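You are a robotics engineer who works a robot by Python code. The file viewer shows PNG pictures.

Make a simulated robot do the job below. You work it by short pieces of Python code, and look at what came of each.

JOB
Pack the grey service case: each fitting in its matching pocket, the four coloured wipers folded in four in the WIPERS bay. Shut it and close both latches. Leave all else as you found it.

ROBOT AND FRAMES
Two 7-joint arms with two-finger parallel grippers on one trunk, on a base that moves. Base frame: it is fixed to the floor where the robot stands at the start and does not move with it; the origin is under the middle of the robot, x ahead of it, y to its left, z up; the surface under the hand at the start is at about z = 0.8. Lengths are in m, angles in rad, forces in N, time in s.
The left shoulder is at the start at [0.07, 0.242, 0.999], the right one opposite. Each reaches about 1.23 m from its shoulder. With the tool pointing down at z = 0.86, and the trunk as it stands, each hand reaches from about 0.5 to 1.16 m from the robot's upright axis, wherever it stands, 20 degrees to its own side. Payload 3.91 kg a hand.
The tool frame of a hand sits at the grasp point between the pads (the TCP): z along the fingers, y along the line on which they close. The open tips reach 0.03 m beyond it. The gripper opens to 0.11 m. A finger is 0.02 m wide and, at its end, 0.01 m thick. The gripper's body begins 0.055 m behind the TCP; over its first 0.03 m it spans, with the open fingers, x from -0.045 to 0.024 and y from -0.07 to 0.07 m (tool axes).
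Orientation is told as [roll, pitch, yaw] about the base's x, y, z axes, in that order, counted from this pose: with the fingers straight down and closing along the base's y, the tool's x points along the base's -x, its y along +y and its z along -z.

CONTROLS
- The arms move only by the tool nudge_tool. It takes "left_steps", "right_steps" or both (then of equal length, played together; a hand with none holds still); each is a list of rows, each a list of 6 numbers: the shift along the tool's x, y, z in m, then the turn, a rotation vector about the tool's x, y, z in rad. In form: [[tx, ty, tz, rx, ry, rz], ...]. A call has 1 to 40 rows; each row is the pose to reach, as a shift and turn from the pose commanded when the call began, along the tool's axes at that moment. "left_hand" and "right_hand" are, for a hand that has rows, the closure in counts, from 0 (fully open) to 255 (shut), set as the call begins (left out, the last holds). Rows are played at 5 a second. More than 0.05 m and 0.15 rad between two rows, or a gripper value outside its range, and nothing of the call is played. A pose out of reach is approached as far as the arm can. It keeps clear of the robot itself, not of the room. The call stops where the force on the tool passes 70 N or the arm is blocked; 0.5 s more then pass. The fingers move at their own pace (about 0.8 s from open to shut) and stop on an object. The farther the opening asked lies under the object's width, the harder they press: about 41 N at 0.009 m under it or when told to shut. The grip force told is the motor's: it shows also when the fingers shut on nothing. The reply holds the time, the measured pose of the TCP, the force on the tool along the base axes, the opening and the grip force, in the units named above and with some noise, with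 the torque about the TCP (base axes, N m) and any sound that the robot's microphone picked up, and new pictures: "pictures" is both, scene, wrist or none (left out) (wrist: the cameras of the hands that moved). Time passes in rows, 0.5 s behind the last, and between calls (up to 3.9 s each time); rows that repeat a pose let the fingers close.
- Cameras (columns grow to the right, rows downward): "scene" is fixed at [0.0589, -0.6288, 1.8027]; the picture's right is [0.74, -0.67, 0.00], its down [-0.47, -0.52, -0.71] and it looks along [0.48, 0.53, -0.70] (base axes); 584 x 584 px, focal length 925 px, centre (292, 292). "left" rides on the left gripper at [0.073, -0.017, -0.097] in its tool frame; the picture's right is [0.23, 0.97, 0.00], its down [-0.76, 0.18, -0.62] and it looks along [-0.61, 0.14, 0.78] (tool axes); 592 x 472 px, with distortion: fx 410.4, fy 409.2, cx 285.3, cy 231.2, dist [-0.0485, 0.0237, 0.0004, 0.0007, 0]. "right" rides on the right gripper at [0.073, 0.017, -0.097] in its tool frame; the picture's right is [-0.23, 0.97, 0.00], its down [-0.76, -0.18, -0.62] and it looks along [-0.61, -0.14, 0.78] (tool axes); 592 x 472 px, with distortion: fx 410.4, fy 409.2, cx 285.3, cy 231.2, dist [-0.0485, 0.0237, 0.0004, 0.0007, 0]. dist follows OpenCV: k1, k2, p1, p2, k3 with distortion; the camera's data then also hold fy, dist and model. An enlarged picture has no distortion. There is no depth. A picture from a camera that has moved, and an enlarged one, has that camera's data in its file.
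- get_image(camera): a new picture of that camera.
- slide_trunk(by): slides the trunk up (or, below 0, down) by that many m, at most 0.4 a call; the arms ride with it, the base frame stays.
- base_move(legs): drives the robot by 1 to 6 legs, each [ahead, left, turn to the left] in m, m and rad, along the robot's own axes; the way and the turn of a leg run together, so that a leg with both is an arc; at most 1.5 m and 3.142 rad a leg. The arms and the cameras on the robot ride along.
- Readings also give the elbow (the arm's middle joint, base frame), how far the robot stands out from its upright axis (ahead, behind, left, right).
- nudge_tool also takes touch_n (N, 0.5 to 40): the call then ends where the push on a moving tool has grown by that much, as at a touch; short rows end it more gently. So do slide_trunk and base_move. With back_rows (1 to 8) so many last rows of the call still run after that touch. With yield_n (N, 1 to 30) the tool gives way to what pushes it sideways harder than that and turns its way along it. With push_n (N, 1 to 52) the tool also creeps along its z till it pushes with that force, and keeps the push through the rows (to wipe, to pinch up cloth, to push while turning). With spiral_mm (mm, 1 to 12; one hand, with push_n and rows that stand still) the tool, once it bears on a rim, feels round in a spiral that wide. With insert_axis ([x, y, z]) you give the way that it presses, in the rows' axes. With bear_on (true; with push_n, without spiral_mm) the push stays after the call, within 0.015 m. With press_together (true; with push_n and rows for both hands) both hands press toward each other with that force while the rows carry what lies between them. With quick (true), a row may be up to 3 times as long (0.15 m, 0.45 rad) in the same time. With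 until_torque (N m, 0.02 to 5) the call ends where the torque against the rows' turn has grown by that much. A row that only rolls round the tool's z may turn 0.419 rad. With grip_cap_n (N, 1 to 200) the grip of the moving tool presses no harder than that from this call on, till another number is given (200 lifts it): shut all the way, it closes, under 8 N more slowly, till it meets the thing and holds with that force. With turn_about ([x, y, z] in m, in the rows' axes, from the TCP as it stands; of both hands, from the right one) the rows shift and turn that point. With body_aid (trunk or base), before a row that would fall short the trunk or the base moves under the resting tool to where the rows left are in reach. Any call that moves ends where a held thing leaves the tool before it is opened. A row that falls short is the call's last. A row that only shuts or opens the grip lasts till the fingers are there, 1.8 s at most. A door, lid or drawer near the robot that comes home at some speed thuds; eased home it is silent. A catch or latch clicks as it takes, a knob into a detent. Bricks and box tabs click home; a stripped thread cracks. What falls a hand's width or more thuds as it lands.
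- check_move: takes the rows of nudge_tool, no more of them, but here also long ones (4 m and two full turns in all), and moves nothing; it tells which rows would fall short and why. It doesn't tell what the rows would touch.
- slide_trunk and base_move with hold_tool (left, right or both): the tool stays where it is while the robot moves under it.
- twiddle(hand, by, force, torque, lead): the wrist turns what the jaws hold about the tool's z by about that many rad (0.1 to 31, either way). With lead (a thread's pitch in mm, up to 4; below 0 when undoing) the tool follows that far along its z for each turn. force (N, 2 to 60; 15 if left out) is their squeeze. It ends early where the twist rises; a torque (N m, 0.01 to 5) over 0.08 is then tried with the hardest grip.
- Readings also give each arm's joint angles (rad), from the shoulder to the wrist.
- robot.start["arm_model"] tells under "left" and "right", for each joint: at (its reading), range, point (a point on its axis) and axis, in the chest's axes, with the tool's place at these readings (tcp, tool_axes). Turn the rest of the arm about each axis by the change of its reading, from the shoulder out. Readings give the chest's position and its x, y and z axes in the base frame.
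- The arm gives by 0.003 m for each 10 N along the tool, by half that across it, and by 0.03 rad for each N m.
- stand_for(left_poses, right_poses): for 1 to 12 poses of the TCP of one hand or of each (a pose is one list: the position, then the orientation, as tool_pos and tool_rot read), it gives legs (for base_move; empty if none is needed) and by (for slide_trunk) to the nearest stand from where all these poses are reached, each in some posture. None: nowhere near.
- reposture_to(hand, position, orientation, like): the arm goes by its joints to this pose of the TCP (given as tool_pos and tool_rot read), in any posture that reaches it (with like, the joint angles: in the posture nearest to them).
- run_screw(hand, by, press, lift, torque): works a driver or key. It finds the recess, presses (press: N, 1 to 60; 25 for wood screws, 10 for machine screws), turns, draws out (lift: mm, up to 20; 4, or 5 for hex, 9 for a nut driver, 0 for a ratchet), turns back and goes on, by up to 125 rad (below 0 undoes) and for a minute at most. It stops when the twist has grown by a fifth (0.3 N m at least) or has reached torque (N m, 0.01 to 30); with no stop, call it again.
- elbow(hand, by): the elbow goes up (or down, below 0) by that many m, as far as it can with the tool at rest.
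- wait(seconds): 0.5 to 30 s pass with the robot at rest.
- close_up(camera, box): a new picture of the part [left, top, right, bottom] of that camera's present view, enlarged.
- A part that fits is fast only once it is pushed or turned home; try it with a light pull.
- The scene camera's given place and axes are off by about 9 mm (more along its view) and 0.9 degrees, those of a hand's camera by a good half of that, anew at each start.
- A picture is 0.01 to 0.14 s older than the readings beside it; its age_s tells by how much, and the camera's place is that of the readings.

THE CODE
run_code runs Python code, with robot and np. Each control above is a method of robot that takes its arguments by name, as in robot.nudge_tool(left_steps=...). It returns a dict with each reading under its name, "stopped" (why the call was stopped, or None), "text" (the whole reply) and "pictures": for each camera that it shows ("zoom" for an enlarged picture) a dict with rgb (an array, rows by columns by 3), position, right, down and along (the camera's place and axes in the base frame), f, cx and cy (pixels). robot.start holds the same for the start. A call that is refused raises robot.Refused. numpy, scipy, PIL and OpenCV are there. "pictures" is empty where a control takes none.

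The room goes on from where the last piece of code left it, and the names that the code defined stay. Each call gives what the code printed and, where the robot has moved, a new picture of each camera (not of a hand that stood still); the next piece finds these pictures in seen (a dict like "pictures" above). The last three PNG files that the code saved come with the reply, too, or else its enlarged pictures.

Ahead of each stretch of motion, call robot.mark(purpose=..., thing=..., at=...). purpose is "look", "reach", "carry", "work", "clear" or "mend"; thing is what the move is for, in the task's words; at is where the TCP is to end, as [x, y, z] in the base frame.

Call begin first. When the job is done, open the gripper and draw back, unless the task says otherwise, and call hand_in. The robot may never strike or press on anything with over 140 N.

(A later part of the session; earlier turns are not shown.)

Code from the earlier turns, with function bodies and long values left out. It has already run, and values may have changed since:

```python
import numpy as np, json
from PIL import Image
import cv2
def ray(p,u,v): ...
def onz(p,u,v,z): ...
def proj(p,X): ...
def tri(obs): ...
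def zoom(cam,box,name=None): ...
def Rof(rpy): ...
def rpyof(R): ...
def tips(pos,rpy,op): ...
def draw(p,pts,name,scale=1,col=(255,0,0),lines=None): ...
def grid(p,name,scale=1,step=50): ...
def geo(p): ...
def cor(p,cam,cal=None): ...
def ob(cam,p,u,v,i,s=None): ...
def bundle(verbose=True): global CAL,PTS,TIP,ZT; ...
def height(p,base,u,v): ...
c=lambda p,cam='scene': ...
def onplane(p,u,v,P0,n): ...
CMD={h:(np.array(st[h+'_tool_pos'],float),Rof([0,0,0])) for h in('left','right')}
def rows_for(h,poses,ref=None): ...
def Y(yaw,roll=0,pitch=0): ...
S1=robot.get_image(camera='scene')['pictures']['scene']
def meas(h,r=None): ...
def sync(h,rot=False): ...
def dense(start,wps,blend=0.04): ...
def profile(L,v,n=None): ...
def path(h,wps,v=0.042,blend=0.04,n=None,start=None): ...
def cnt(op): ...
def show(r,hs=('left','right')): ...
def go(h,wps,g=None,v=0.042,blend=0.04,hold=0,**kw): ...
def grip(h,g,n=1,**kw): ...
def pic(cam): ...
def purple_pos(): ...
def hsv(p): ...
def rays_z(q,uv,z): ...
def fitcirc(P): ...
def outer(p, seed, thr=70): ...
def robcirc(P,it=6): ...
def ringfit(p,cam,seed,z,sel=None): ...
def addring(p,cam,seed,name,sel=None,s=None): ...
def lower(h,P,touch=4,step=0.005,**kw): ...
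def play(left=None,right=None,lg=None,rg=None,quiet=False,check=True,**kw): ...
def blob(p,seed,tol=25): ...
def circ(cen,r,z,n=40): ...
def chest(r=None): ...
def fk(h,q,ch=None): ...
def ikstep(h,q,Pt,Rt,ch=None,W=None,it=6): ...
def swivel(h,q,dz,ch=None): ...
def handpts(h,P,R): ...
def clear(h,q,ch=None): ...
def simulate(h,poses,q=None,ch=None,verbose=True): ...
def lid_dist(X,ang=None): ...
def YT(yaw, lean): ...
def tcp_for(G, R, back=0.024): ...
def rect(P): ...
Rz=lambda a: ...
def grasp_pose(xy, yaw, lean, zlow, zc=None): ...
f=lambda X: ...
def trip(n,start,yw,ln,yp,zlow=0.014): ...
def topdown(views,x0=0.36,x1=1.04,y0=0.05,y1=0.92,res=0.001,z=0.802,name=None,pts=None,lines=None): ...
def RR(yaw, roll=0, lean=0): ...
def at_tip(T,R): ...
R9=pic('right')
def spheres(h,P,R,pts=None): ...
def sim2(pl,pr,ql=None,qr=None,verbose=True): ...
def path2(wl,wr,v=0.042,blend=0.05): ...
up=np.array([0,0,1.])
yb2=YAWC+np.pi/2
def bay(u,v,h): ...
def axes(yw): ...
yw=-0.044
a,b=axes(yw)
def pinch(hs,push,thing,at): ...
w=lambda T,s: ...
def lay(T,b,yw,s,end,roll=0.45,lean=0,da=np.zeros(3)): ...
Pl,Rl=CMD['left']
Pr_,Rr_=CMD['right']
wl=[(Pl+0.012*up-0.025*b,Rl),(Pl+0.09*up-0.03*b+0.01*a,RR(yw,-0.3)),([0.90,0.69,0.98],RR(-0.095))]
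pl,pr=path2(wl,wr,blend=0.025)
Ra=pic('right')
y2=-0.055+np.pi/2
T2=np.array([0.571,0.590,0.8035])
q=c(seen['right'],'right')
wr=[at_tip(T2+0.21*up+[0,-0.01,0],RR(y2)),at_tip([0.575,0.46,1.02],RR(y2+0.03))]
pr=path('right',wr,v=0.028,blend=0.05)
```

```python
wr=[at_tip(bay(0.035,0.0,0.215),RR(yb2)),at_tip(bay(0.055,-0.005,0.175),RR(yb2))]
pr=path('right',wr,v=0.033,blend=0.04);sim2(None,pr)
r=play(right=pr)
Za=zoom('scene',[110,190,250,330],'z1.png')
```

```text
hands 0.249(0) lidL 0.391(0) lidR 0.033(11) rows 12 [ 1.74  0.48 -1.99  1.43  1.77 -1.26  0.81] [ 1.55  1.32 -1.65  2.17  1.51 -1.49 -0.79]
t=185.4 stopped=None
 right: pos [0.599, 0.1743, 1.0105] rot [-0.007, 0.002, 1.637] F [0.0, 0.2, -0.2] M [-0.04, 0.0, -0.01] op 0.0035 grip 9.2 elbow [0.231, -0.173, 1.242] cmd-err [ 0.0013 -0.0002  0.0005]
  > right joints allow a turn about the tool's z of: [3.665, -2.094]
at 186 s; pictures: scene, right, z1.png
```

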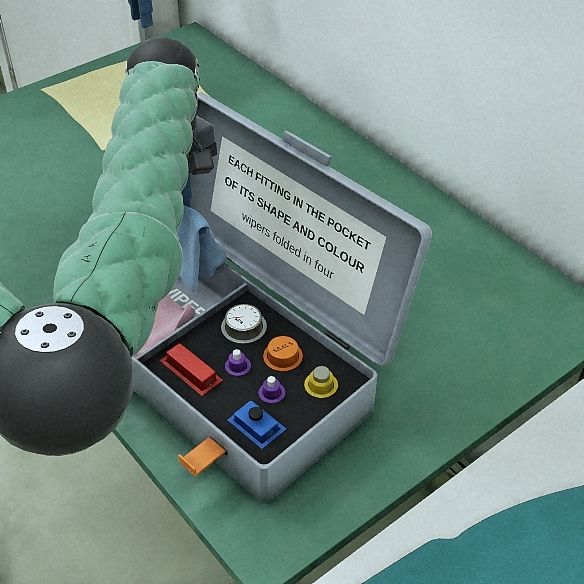

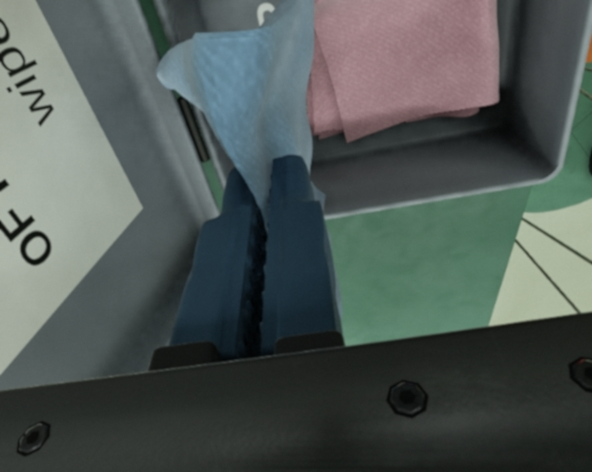

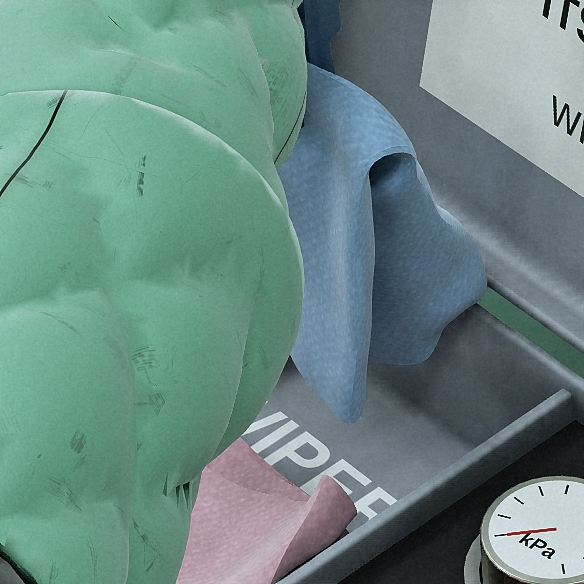

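```python
wr=[at_tip(bay(u,-0.005,h),RR(yb2,ro)) for u,h,ro in[(0.05,0.123,0),(0.010,0.092,0.08),(-0.025,0.056,0.2),(-0.044,0.028,0.3)]]
pr=path('right',wr,v=0.02,blend=0.02);sim2(None,pr)
r=play(right=pr)
Image.fromarray(pic('right')['rgb']).save('z3.png')
robot.mark(purpose='clear',thing='blue wiper',at=[0.525,0.14,1.0])
r=grip('right',cnt(0.026),quiet=True)
P,R_=CMD['right']
r=go('right',[(P+[-0.012,0,0.012],RR(yb2,0.26)),(P+[-0.012,0,0.07],RR(yb2,0.15)),([0.525,0.14,1.0],RR(yb2))],v=0.035,blend=0.015)
Za=zoom('scene',[85,245,225,385],'z1.png');Ra=pic('right')
_=topdown([(Ra,'right')],x0=0.40,x1=0.70,y0=0.03,y1=0.33,res=0.0005,z=0.825,name='z2.png')
```

```text
hands 0.468(0) lidL 0.391(0) lidR 0.027(2) rows 12 [ 1.74  0.48 -1.99  1.43  1.78 -1.26  0.8 ] [ 1.28  1.5  -1.8   2.39  0.89 -1.06 -0.58]
t=188.6 stopped=None
 right: pos [0.4913, 0.167, 0.862] rot [-0.3, 0.003, 1.634] F [0.3, 0.3, 0.3] M [-0.07, 0.07, 0.01] op 0.0035 grip 9.2 elbow [0.125, -0.194, 1.222] cmd-err [ 0.0012 -0.0007  0.0003]
  > right joints allow a turn about the tool's z of: [3.491, -2.443]
t=191.3 stopped=None
 right: pos [0.5257, 0.1394, 1.001] rot [-0.009, 0.003, 1.639] F [0.1, 0.5, 0.4] M [-0.08, 0.02, 0.0] op 0.0255 grip 0.2 elbow [0.145, -0.192, 1.243] cmd-err [ 0.0007 -0.0006  0.001 ]
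  > right joints allow a turn about the tool's z of: [3.84, -2.094]
at 191 s; pictures: scene, right, z3.png, z1.png, z2.png
```

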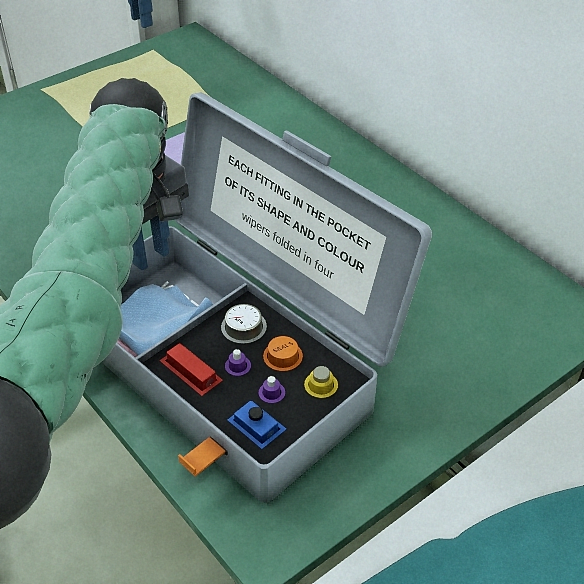

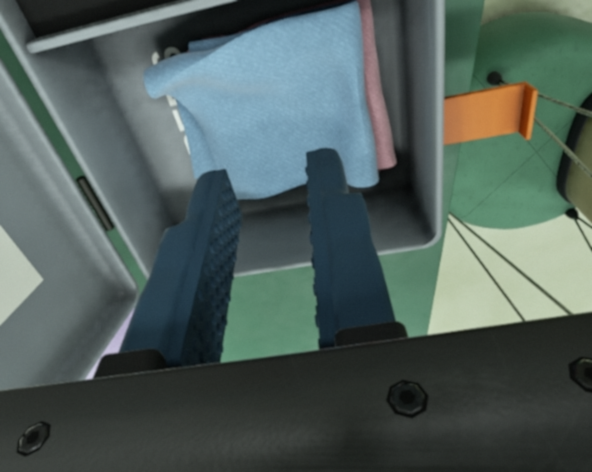

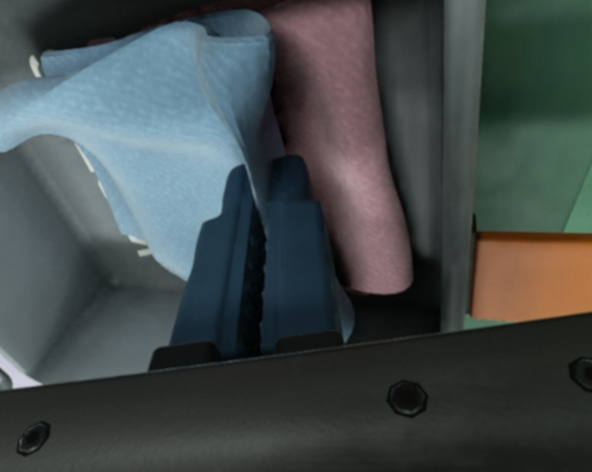

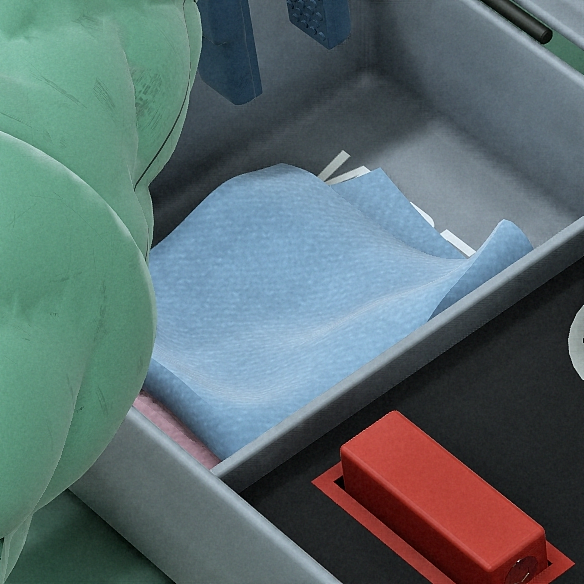

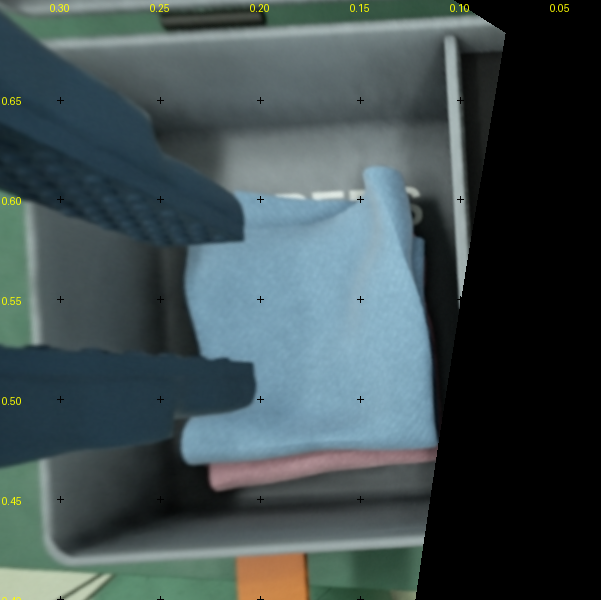

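```python
Za=zoom('scene',[125,265,225,365],'z1.png');Zb=zoom('right',[130,0,400,220],'z2.png')
print(tri([(c(Za),478,175),(c(Zb,'right'),33,178)]))
```

```text
(array([0.6002, 0.1264, 0.8654]), [0.0011127379284863303, 0.00111273792848633])
at 191 s; pictures: z1.png, z2.png
```

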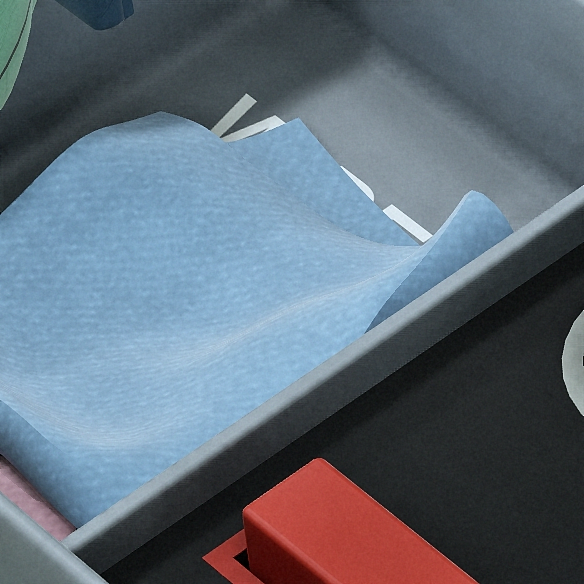

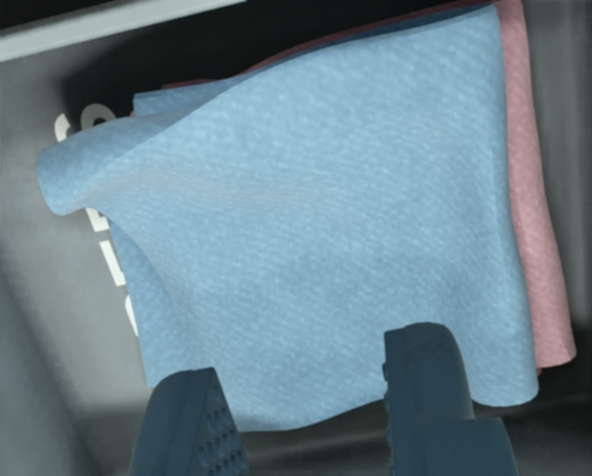

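```python
robot.mark(purpose='reach',thing='yellow wiper',at=[0.765,0.712,0.832])
r=go('right',[([0.535,0.225,0.985],RR(0.9))],v=0.035)
Ra=pic('right');u,v=proj(c(Ra,'right'),[0.58,0.22,0.825])[0];print(u,v)
Zb=zoom('right',[int(max(0,u-110)),int(max(0,v-90)),int(u+110),int(v+90)],'z2.png')
```

```text
t=193.8 stopped=None
 right: pos [0.5359, 0.2245, 0.9857] rot [0.0, -0.002, 0.902] F [0.3, 0.2, 0.4] M [-0.04, 0.04, 0.01] op 0.0255 grip 0.0 elbow [0.229, -0.173, 1.235] cmd-err [ 0.0009 -0.0005  0.0007]
  > right joints allow a turn about the tool's z of: [2.793, -2.967]
230.91984235955513 118.50879091045788
at 194 s; pictures: scene, right, z2.png
```

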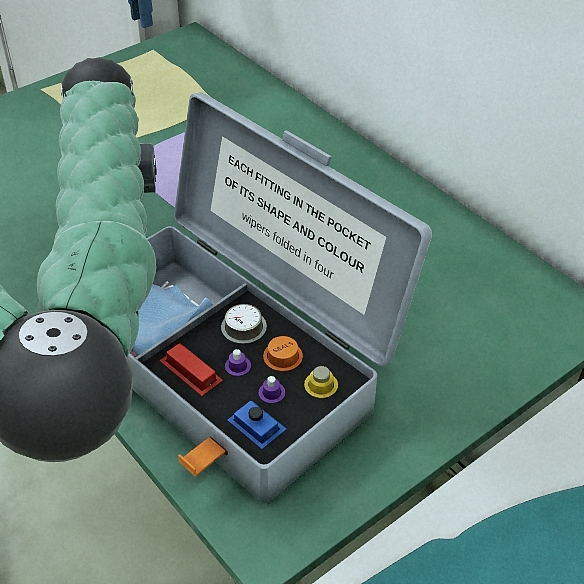

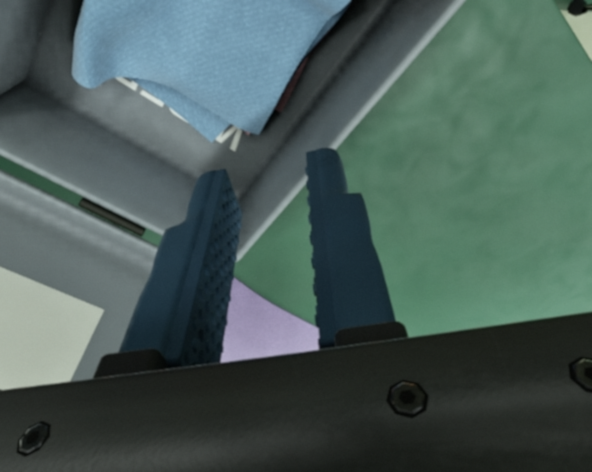

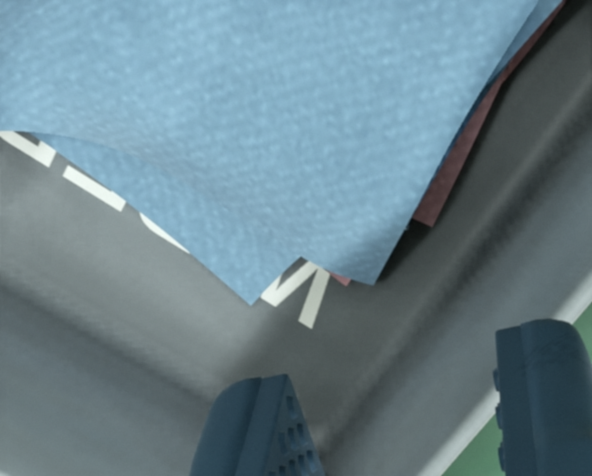

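```python
q=c(Zb,'right');print(onz(q,374,285,0.82),onz(q,252,304,0.812))
yw=-0.097;a,b=axes(yw);Tn=np.array([0.767,0.7117,0.8025]);Tf=np.array([0.963,0.6925,0.8025])
sync('left',rot=True);sync('right',rot=True)
wl=[at_tip(Tf+0.08*up,RR(yw)),at_tip(Tf+0.005*up,RR(yw))]
wr=[([0.57,0.45,0.99],RR(0.4)),at_tip(Tn+0.09*up-0.02*b-0.01*a,RR(yw)),at_tip(Tn+0.005*up,RR(yw))]
pr=path('right',wr,blend=0.08);pl=path('left',wl,blend=0.07,n=len(pr)-4);pl+=[pl[-1]]*4;ql,qr=sim2(pl,pr);print(fk('right',qr)[2][3])
```

```text
[0.5797 0.242  0.82  ] [0.6082 0.2214 0.812 ]
hands 0.028(14) lidL 0.390(0) lidR 0.053(14) rows 17 [ 1.54  0.35 -2.01  1.12  1.76 -1.16  0.65] [ 1.33  0.22 -1.67  1.48  1.34 -1.41  1.38]
[0.5909 0.2517 1.1173]
at 194 s; pictures: none, as the robot has not moved
```

```python
r=play(left=pl,right=pr,lg=cnt(0.05),rg=cnt(0.05));print(clear('right',r['right_joint angles']))
r=pinch(['left','right'],8,'yellow wiper (pinch its middle line)',Tn+0.03*up)
Image.fromarray(np.hstack([pic('right')['rgb'],pic('left')['rgb']])).save('z1.png')
assert min(r['left_opening'],r['right_opening'])>0.0015
sh=-0.25*a
robot.mark(purpose='work',thing='yellow wiper (first fold)',at=list(map(float,Tn+sh-0.2*b+0.035*up)))
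w=lambda T,s:[at_tip(T+0.125*up-0.003*b+s*0.002*a,RR(yw)),at_tip(T+sh+0.135*up-0.04*b+s*0.002*a,RR(yw))]
pl,pr=path2(w(Tf,1),w(Tn,-1),v=0.028,blend=0.03);sim2(pl,pr)
r=play(left=pl,right=pr)
```

```text
t=198.2 stopped=None
 left: pos [0.9633, 0.6931, 0.8371] rot [0.002, 0.0, -0.098] F [0.3, -0.3, -0.5] M [0.06, 0.02, 0.02] op 0.0503 grip 0.2 elbow [0.595, 0.987, 1.232] cmd-err [ 0.0003  0.0006 -0.0004]
 right: pos [0.7663, 0.7112, 0.836] rot [-0.003, -0.005, -0.091] F [0.2, 0.5, 0.4] M [-0.07, 0.04, 0.0] op 0.0505 grip 0.0 elbow [0.588, 0.246, 1.121] cmd-err [-0.0007 -0.0005 -0.0015]
  > left joints allow a turn about the tool's z of: [3.665, -2.443]
  > right joints allow a turn about the tool's z of: [2.094, -4.363]
(np.float64(0.04861465064036566), np.float64(0.3731416237880224))
press [[-0.7, -0.2, 8.7], [-1.2, -0.9, 10.2]] [[0.9637, 0.6932, 0.8315], [0.7662, 0.7109, 0.8319]]
t=205.4 stopped=None
 left: pos [0.964, 0.6931, 0.8314] rot [-0.002, -0.005, -0.098] F [-1.5, -0.6, 7.7] M [0.03, 0.06, 0.02] op 0.0025 grip 14.0 elbow [0.595, 0.986, 1.225] cmd-err [0. 0. 0.]
 right: pos [0.7666, 0.7112, 0.8319] rot [-0.003, -0.002, -0.098] F [1.4, 0.2, 7.9] M [0.01, 0.03, 0.0] op 0.0027 grip 7.8 elbow [0.587, 0.248, 1.117] cmd-err [0. 0. 0.]
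  > left_mean force: [-1.54, -0.4, 7.9]
  > right_mean force: [1.41, 0.25, 7.9]
  > left joints allow a turn about the tool's z of: [3.665, -2.443]
  > right joints allow a turn about the tool's z of: [2.094, -4.363]
hands 0.032(4) lidL 0.340(15) lidR 0.054(0) rows 16 [ 1.81  0.61 -2.04  1.92  1.64 -1.19  1.17] [ 1.41  0.33 -1.61  2.13  1.39 -1.58  1.9 ]
t=209.2 stopped=None
 left: pos [0.7114, 0.6773, 0.965] rot [0.0, -0.002, -0.098] F [-1.7, 0.4, -0.5] M [0.0, 0.06, 0.01] op 0.0025 grip 13.8 elbow [0.531, 1.111, 1.344] cmd-err [-0.0009  0.0006 -0.0025]
 right: pos [0.5121, 0.6961, 0.9652] rot [-0.005, -0.002, -0.098] F [2.3, 0.2, 0.5] M [-0.07, 0.01, 0.0] op 0.0027 grip 7.7 elbow [0.586, 0.202, 1.165] cmd-err [-0.0002 -0.0002 -0.0023]
  > left joints allow a turn about the tool's z of: [4.014, -1.745]
  > right joints allow a turn about the tool's z of: [1.222, -4.887]
at 210 s; pictures: scene, right, left, z1.png
```

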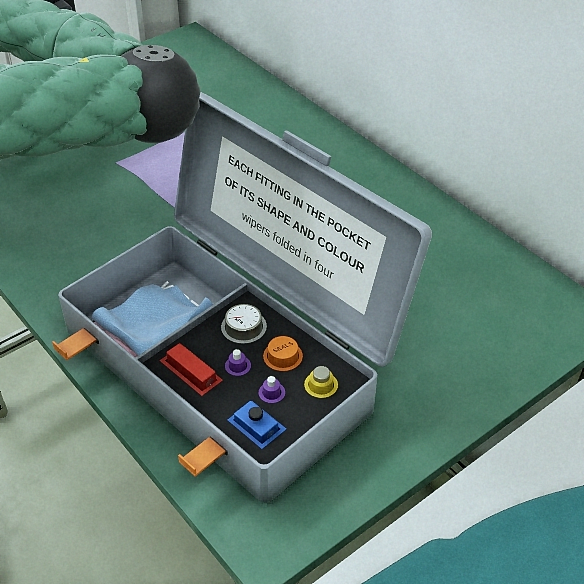

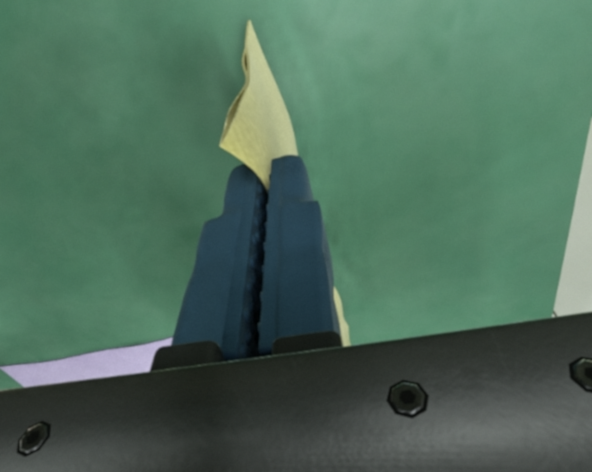

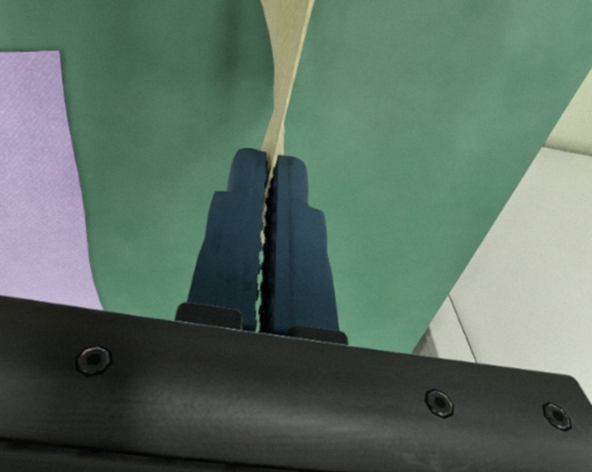

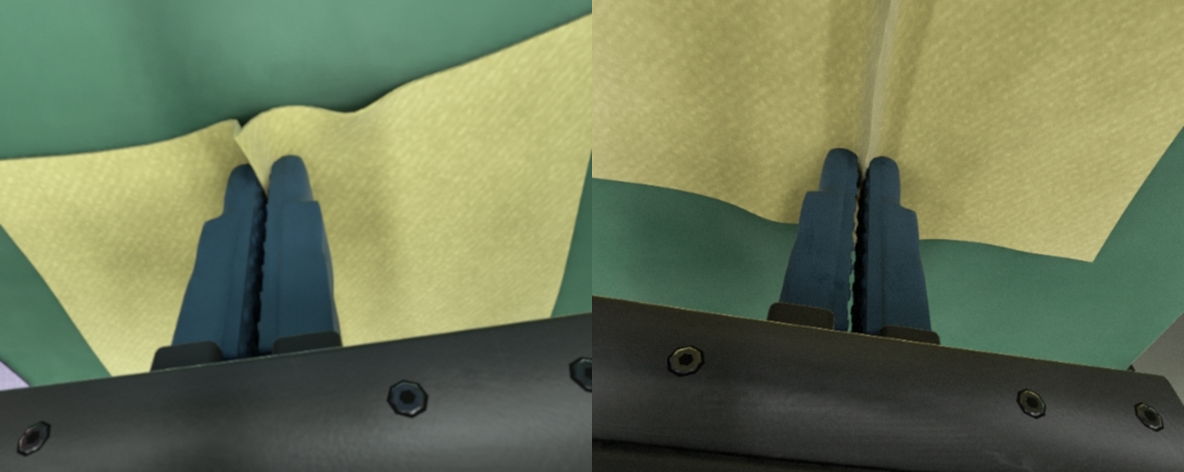

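```python
Zs=zoom('scene',[75,255,225,375],'z3.png')
sh=-0.283*a
pl,pr=path2(lay(Tf+sh,b,yw,-1,-0.185,da=0.002*a),lay(Tn+sh,b,yw,-1,-0.185,da=-0.002*a),v=0.024,blend=0.025);sim2(pl,pr)
r=play(left=pl,right=pr)
robot.mark(purpose='clear',thing='yellow wiper',at=[0.575,0.555,0.99])
r=play(left=[CMD['left']],right=[CMD['right']],lg=cnt(0.024),rg=cnt(0.024),quiet=True)
Pl,Rl=CMD['left'];Pr_,Rr_=CMD['right']
wl=[(Pl+0.012*up-0.025*b,Rl),(Pl+0.09*up-0.03*b+0.015*a,RR(yw,-0.3)),([0.90,0.50,0.98],RR(-0.02))]
wr=[(Pr_+0.012*up-0.025*b,Rr_),(Pr_+0.09*up-0.03*b+0.005*a,RR(0.2,-0.25)),([0.575,0.55,0.99],RR(yw+np.pi/2))]
pl,pr=path2(wl,wr,blend=0.025);sim2(pl,pr)
r=play(left=pl,right=pr)
La=pic('left');Ra=pic('right')
_=topdown([(Ra,'right')],x0=0.38,x1=0.76,y0=0.42,y1=0.80,res=0.0005,z=0.805,name='z1.png')
```

```text
hands 0.050(11) lidL 0.121(11) lidR 0.092(0) rows 12 [ 1.69  0.11 -2.17  1.72  1.56 -1.42  1.5 ] [ 1.12  0.84 -1.69  2.36  0.99 -1.03  1.67]
t=213.0 stopped=None
 left: pos [0.6628, 0.5231, 0.8381] rot [0.447, -0.005, -0.101] F [-0.3, 0.0, -0.2] M [0.02, 0.03, 0.04] op 0.0025 grip 13.8 elbow [0.616, 0.859, 1.296] cmd-err [ 0.0001  0.0004 -0.0024]
 right: pos [0.465, 0.5414, 0.8378] rot [0.445, 0.0, -0.096] F [0.7, 0.6, 0.4] M [-0.13, 0.06, -0.07] op 0.0025 grip 7.0 elbow [0.418, -0.033, 1.077] cmd-err [-0.0006 -0.0006 -0.0027]
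  > left joints allow a turn about the tool's z of: [4.363, -1.396]
  > right joints allow a turn about the tool's z of: [2.269, -5.411]
hands 0.040(4) lidL 0.103(1) lidR 0.148(12) rows 16 [ 1.67  0.2  -1.9   1.25  1.77 -1.31  1.  ] [ 1.57  0.61 -1.72  2.18  1.49 -1.45  0.09]
t=217.4 stopped=None
 left: pos [0.9, 0.5, 0.9779] rot [-0.002, 0.002, -0.023] F [0.0, 0.2, -0.1] M [-0.02, -0.01, 0.01] op 0.0245 grip 0.1 elbow [0.612, 0.902, 1.3] cmd-err [ 0.      0.     -0.0021]
 right: pos [0.5739, 0.5501, 0.9877] rot [-0.004, 0.002, 1.473] F [0.1, 0.3, 0.3] M [-0.05, 0.01, 0.0] op 0.0245 grip 0.0 elbow [0.53, 0.057, 1.249] cmd-err [-0.0011  0.0001 -0.0023]
  > left joints allow a turn about the tool's z of: [4.014, -2.269]
  > right joints allow a turn about the tool's z of: [2.967, -2.967]
at 217 s; pictures: scene, right, left, z3.png, z1.png
```

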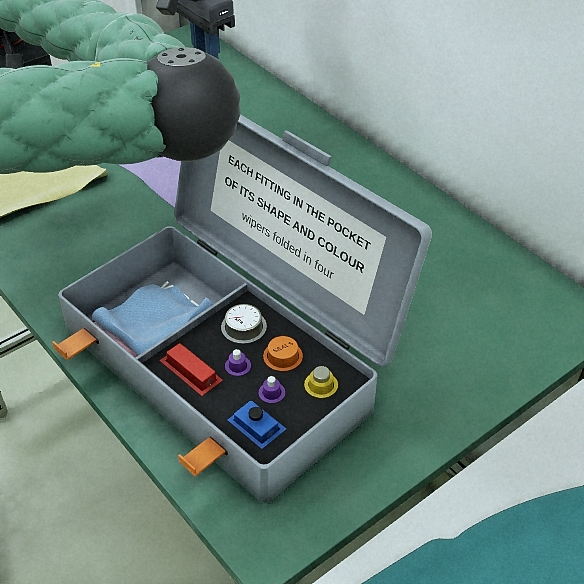

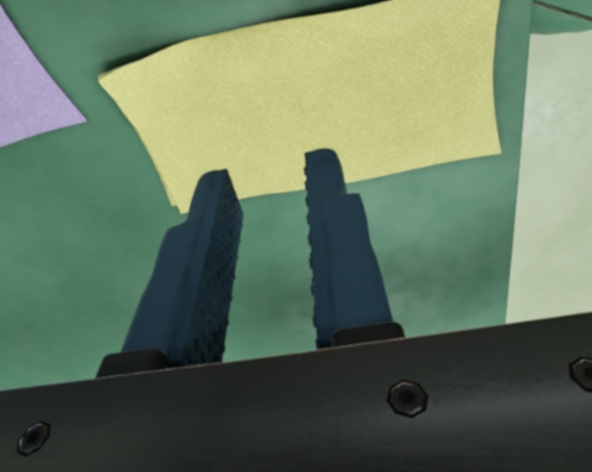

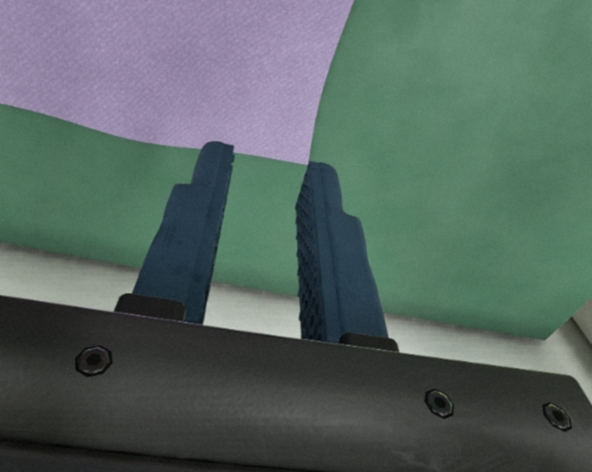

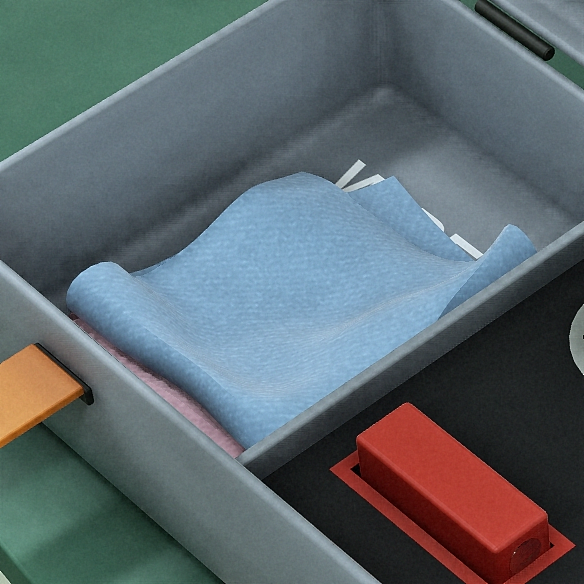

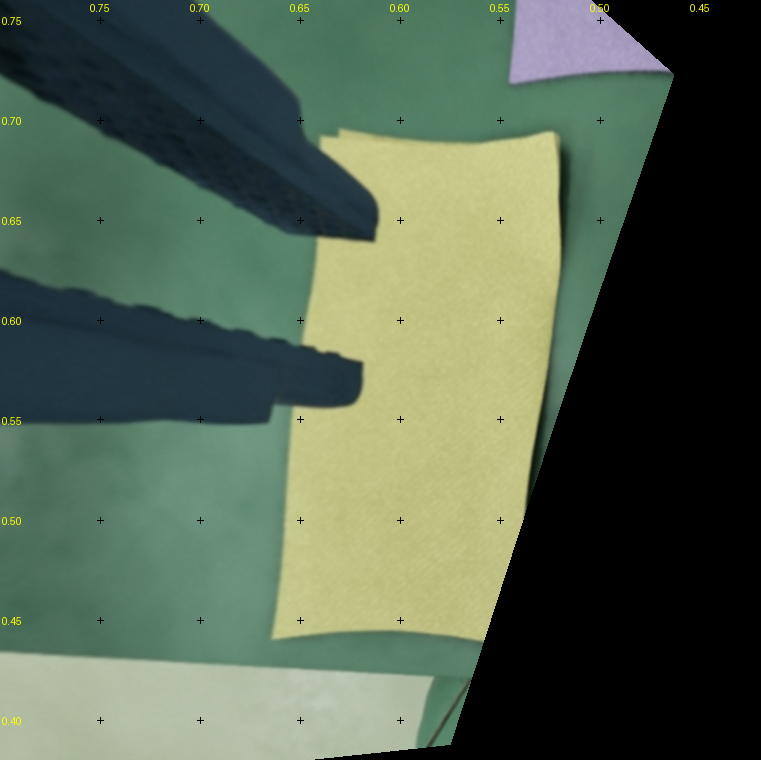

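```python
q=c(Zs)
for n,uv in dict(ridgeL=(103,264),ridgeMid=(175,345),ridgeR=(255,420),hump=(300,173),loop=(512,225),hollow=(280,320)).items():
    print(n,[np.round(onz(q,*uv,z)[:2],3).tolist() for z in(0.82,0.835,0.85,0.865)])
```

```text
ridgeL [[0.493, 0.246], [0.487, 0.232], [0.48, 0.219], [0.474, 0.205]]
ridgeMid [[0.49, 0.193], [0.483, 0.18], [0.477, 0.168], [0.47, 0.155]]
ridgeR [[0.49, 0.143], [0.484, 0.131], [0.477, 0.119], [0.471, 0.107]]
hump [[0.577, 0.236], [0.569, 0.223], [0.562, 0.209], [0.554, 0.196]]
loop [[0.621, 0.16], [0.612, 0.147], [0.604, 0.135], [0.595, 0.123]]
hollow [[0.526, 0.178], [0.519, 0.165], [0.512, 0.153], [0.505, 0.14]]
at 217 s; pictures: none, as the robot has not moved
```

```python
sync('right',rot=True);y2=-0.09+np.pi/2;T2=np.array([0.5675,0.581,0.8025])
robot.mark(purpose='reach',thing='yellow wiper (middle of the strip)',at=[0.5675,0.581,0.833])
r=go('right',[at_tip(T2+0.007*up,RR(y2))],g=cnt(0.07),v=0.035)
r=pinch(['right'],10,'yellow wiper (pinch for the second fold)',T2+0.03*up)
Rb=pic('right');Image.fromarray(Rb['rgb']).save('z2.png')
assert r['right_opening']>0.002
robot.mark(purpose='carry',thing='yellow wiper',at=list(map(float,bay(-0.035,0.0,0.07))))
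wr=[at_tip(T2+0.21*up+[0,-0.01,0],RR(y2)),at_tip(bay(0.03,0.02,0.22),RR(yb2)),at_tip(bay(0.05,0.0,0.19),RR(yb2))]
pr=path('right',wr,v=0.03,blend=0.05);sim2(None,pr)
r=play(right=pr)
Za=zoom('scene',[110,190,250,330],'z1.png')
```

```text
t=219.2 stopped=None
 right: pos [0.5668, 0.5809, 0.8391] rot [0.002, 0.0, 1.482] F [0.2, 0.0, 0.2] M [-0.01, 0.04, 0.0] op 0.0694 grip 0.0 elbow [0.544, 0.097, 1.159] cmd-err [-0.0007 -0.0001 -0.0004]
  > right joints allow a turn about the tool's z of: [3.142, -3.142]
press [[-0.9, -1.3, 11.6]] [[0.5674, 0.5808, 0.8321]]
t=226.5 stopped=None
 right: pos [0.5678, 0.581, 0.8321] rot [0.002, -0.005, 1.484] F [-0.4, 1.6, 11.0] M [0.01, 0.04, -0.01] op 0.0039 grip 13.5 elbow [0.542, 0.097, 1.153] cmd-err [0. 0. 0.]
  > left_mean force: [-0.01, 0.17, 0.13]
  > right_mean force: [-1.24, 0.44, 9.83]
  > right joints allow a turn about the tool's z of: [3.316, -3.142]
hands 0.140(6) lidL 0.205(0) lidR 0.042(22) rows 23 [ 1.67  0.2  -1.9   1.25  1.77 -1.31  1.  ] [ 1.62  1.32 -1.7   2.19  1.53 -1.5  -0.78]
t=232.2 stopped=None
 right: pos [0.5934, 0.1801, 1.0251] rot [0.002, 0.007, 1.635] F [0.3, 0.5, 0.2] M [-0.07, 0.04, -0.01] op 0.0038 grip 13.0 elbow [0.233, -0.172, 1.254] cmd-err [0.001  0.001  0.0001]
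  > right joints allow a turn about the tool's z of: [3.665, -2.094]
at 233 s; pictures: scene, right, z2.png, z1.png
```

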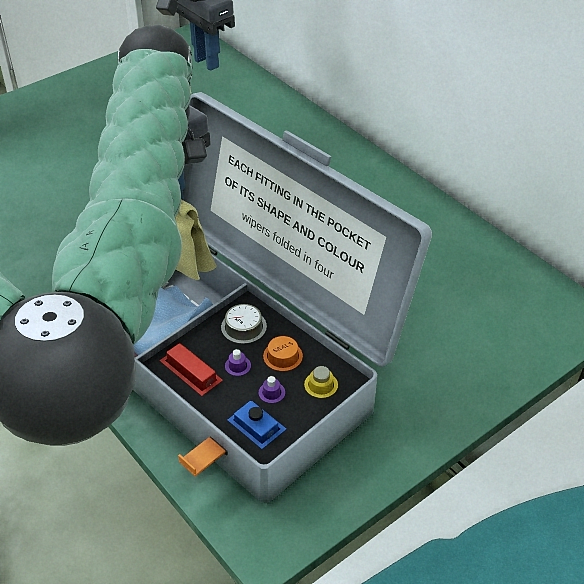

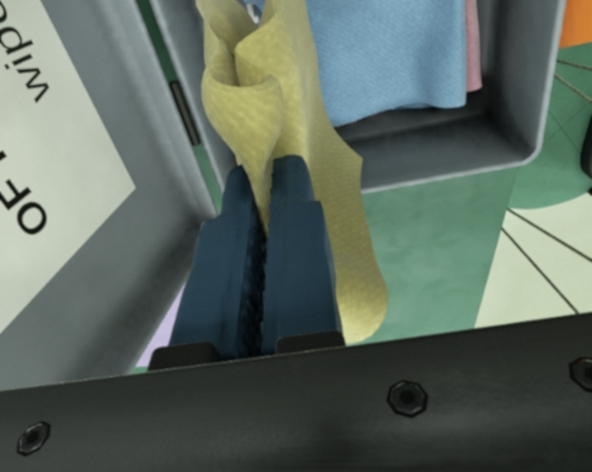

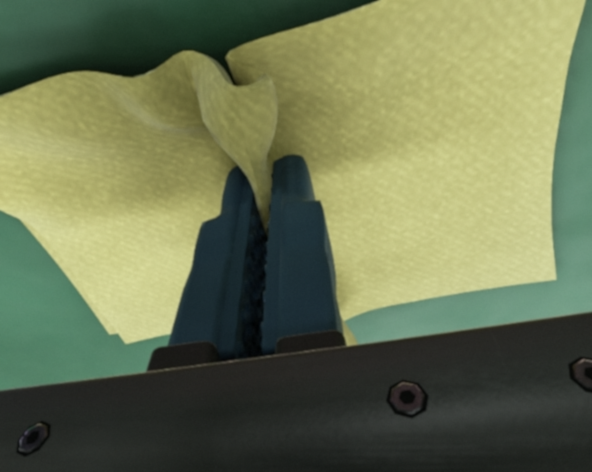

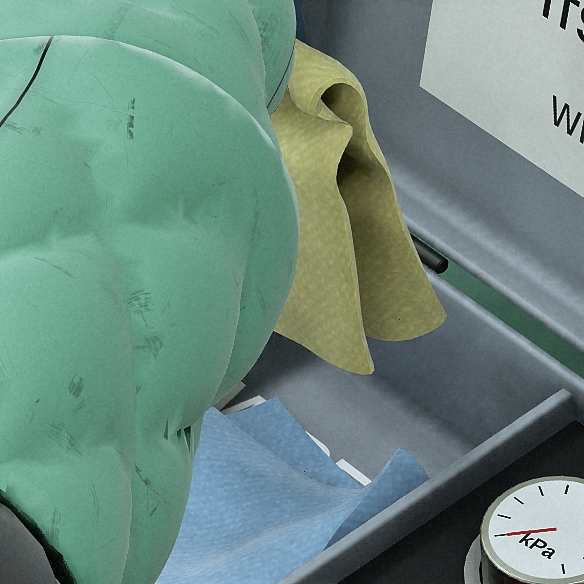

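```python
wr=[at_tip(bay(u,-0.002,h),RR(yb2,ro)) for u,h,ro in[(0.056,0.135,0),(0.014,0.104,0.08),(-0.02,0.07,0.2),(-0.039,0.043,0.33)]]
pr=path('right',wr,v=0.02,blend=0.02);sim2(None,pr)
r=play(right=pr)
Image.fromarray(pic('right')['rgb']).save('z3.png')
robot.mark(purpose='clear',thing='yellow wiper',at=[0.52,0.16,1.02])
r=grip('right',cnt(0.026),quiet=True)
P,R_=CMD['right']
r=go('right',[(P+[-0.014,0,0.014],RR(yb2,0.28)),(P+[-0.014,0,0.07],RR(yb2,0.15)),([0.515,0.165,1.02],RR(1.4))],v=0.035,blend=0.015)
Za=zoom('scene',[85,245,225,385],'z1.png');Ra=pic('right');Ryel=Ra
_=topdown([(Ra,'right')],x0=0.40,x1=0.70,y0=0.03,y1=0.33,res=0.0005,z=0.84,name='z2.png')
```

```text
hands 0.292(2) lidL 0.205(0) lidR 0.027(3) rows 13 [ 1.68  0.2  -1.91  1.25  1.78 -1.3   1.  ] [ 1.36  1.51 -1.86  2.41  0.88 -1.07 -0.56]
t=235.5 stopped=None
 right: pos [0.4952, 0.1708, 0.8767] rot [-0.326, 0.002, 1.637] F [0.2, 0.6, 0.2] M [-0.1, 0.06, -0.01] op 0.0038 grip 12.9 elbow [0.125, -0.194, 1.227] cmd-err [ 0.0012 -0.0001  0.0003]
  > right joints allow a turn about the tool's z of: [3.491, -2.443]
t=238.2 stopped=None
 right: pos [0.5159, 0.1656, 1.0204] rot [0.0, 0.003, 1.407] F [0.1, 0.5, 0.4] M [-0.07, 0.01, 0.0] op 0.0258 grip 0.0 elbow [0.159, -0.19, 1.249] cmd-err [0.0009 0.0006 0.0004]
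  > right joints allow a turn about the tool's z of: [3.491, -2.443]
at 238 s; pictures: scene, right, z3.png, z1.png, z2.png
```

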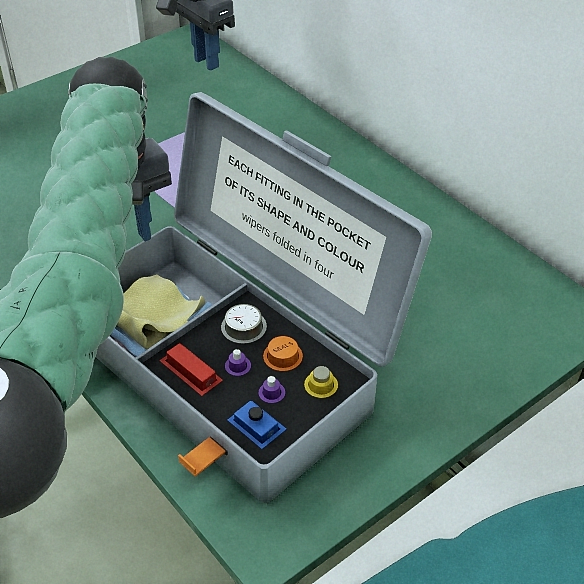

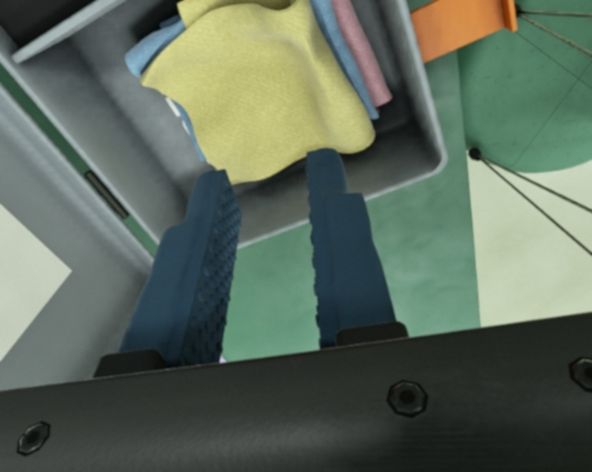

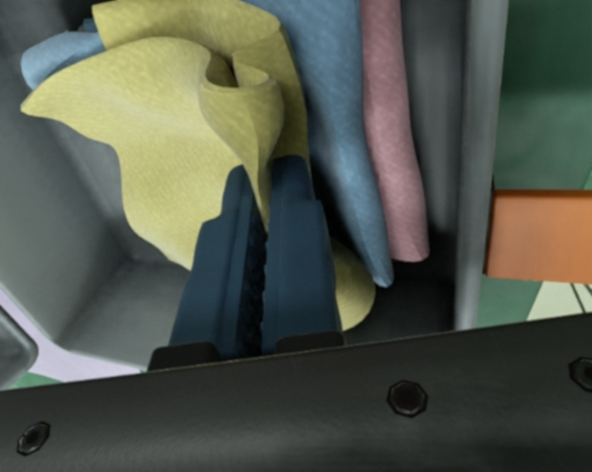

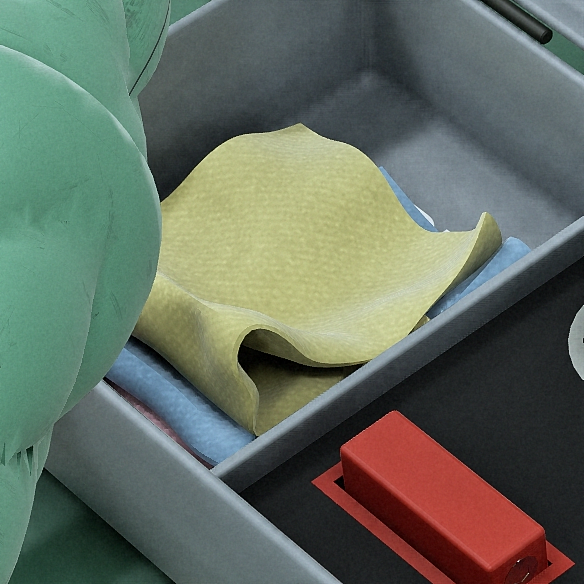

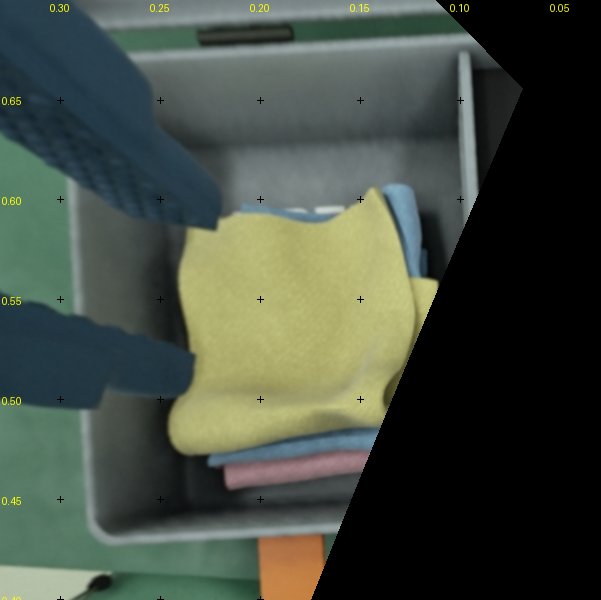

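```python
Za=zoom('scene',[110,260,220,370],'z1.png');Zb=zoom('right',[115,0,395,224],'z2.png')
for n,s_,r_ in[('tip',(487,215),(55,175))]:
    pass
q=c(Za);qb=c(Zb,'right')
```

```text
at 238 s; pictures: z1.png, z2.png
```

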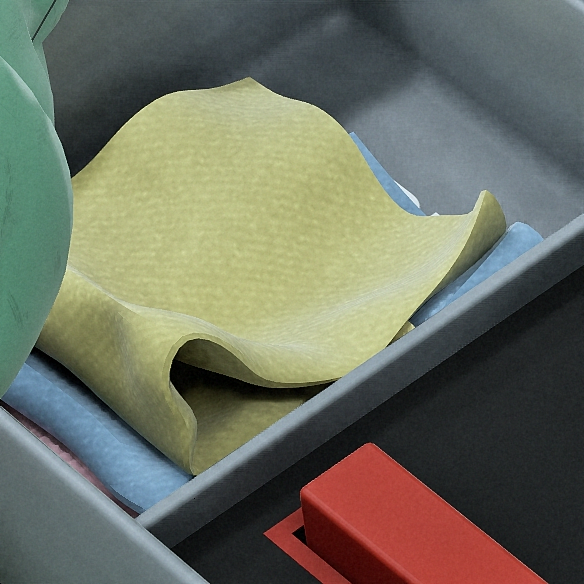

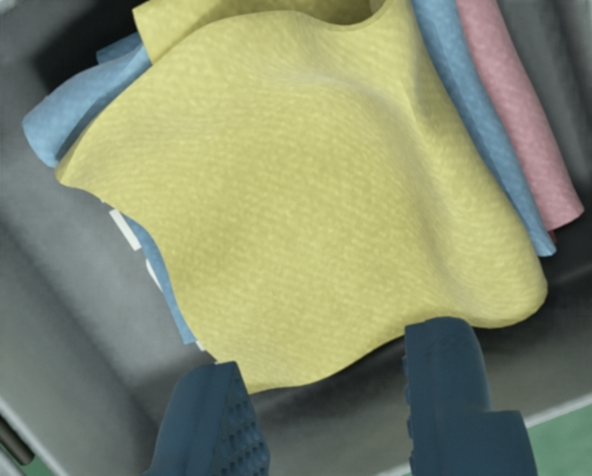

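```python
print('tip',tri([(q,486,192),(qb,55,176)]));print('lower crease end',tri([(q,411,324),(qb,133,9)]));print('tunnel top',tri([(q,190,336),(qb,352,28)]));print('blue loop',tri([(q,520,223),(qb,25,135)]))
print('far-left corner',[np.round(onz(q,249,78,z),3).tolist() for z in(0.82,0.835,0.85)], [np.round(onz(qb,245,395,z),3).tolist() for z in(0.82,0.835,0.85)])
print('ridge foot',[np.round(onz(q,193,474,z),3).tolist() for z in(0.82,0.835,0.85)])
```

```text
tip (array([0.6   , 0.1403, 0.8525]), [0.0007427254375707673, 0.0007427254375707615])
lower crease end (array([0.5534, 0.1113, 0.8565]), [0.0011887128432740736, 0.0011887128432741974])
tunnel top (array([0.5012, 0.1356, 0.8691]), [0.000778412769027782, 0.0007784127690278598])
blue loop (array([0.6019, 0.1275, 0.8495]), [0.0013433808016727704, 0.0013433808016726598])
far-left corner [[0.595, 0.249, 0.82], [0.587, 0.235, 0.835], [0.579, 0.221, 0.85]] [[0.596, 0.247, 0.82], [0.59, 0.239, 0.835], [0.584, 0.231, 0.85]]
ridge foot [[0.495, 0.136, 0.82], [0.488, 0.124, 0.835], [0.482, 0.112, 0.85]]
at 238 s; pictures: none, as the robot has not moved
```

```python
sync('right',rot=True)
robot.mark(purpose='mend',thing='yellow wiper (smooth its fold flat)',at=[0.47,0.143,0.876])
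wr=[at_tip([0.54,0.146,0.90],RR(yb2,0.25)),at_tip([0.532,0.145,0.848],RR(yb2,0.3)),at_tip([0.505,0.144,0.848],RR(yb2,0.3)),at_tip([0.478,0.143,0.843],RR(yb2,0.3))]
pr=path('right',wr[:1],v=0.035)[:-1];pr+=path('right',wr[1:],v=0.016,blend=0.008,start=pr[-1]);sim2(None,pr)
r=play(right=pr,rg=255)
Image.fromarray(pic('right')['rgb']).save('z3.png')
P,R_=CMD['right']
r=go('right',[(P+[-0.003,0,0.06],RR(yb2,0.2)),([0.515,0.165,1.02],RR(1.4))],v=0.035,blend=0.015)
Za=zoom('scene',[110,260,220,370],'z1.png');Ra=pic('right');Ryel=Ra;Zb=zoom('right',[115,0,395,224],'z2.png')
```

```text
hands 0.355(0) lidL 0.205(0) lidR 0.075(7) rows 15 [ 1.67  0.2  -1.9   1.25  1.77 -1.3   1.  ] [ 1.34  1.58 -1.86  2.41  0.91 -1.04 -0.64]
t=241.4 stopped=None
 right: pos [0.4691, 0.1427, 0.8714] rot [-0.3, -0.004, 1.627] F [0.5, 0.4, 0.2] M [-0.06, 0.06, 0.01] op 0.0 grip 31.6 elbow [0.083, -0.197, 1.237] cmd-err [-0.0001  0.0003 -0.0003]
  > right joints allow a turn about the tool's z of: [3.665, -2.269]
t=243.2 stopped=None
 right: pos [0.5154, 0.1644, 1.0198] rot [-0.002, -0.003, 1.4] F [0.4, 0.3, 0.6] M [-0.04, 0.05, 0.0] op 0.0 grip 31.9 elbow [0.157, -0.19, 1.247] cmd-err [ 0.0004 -0.0006 -0.0002]
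  > right joints allow a turn about the tool's z of: [3.491, -2.443]
at 243 s; pictures: scene, right, z3.png, z1.png, z2.png
```

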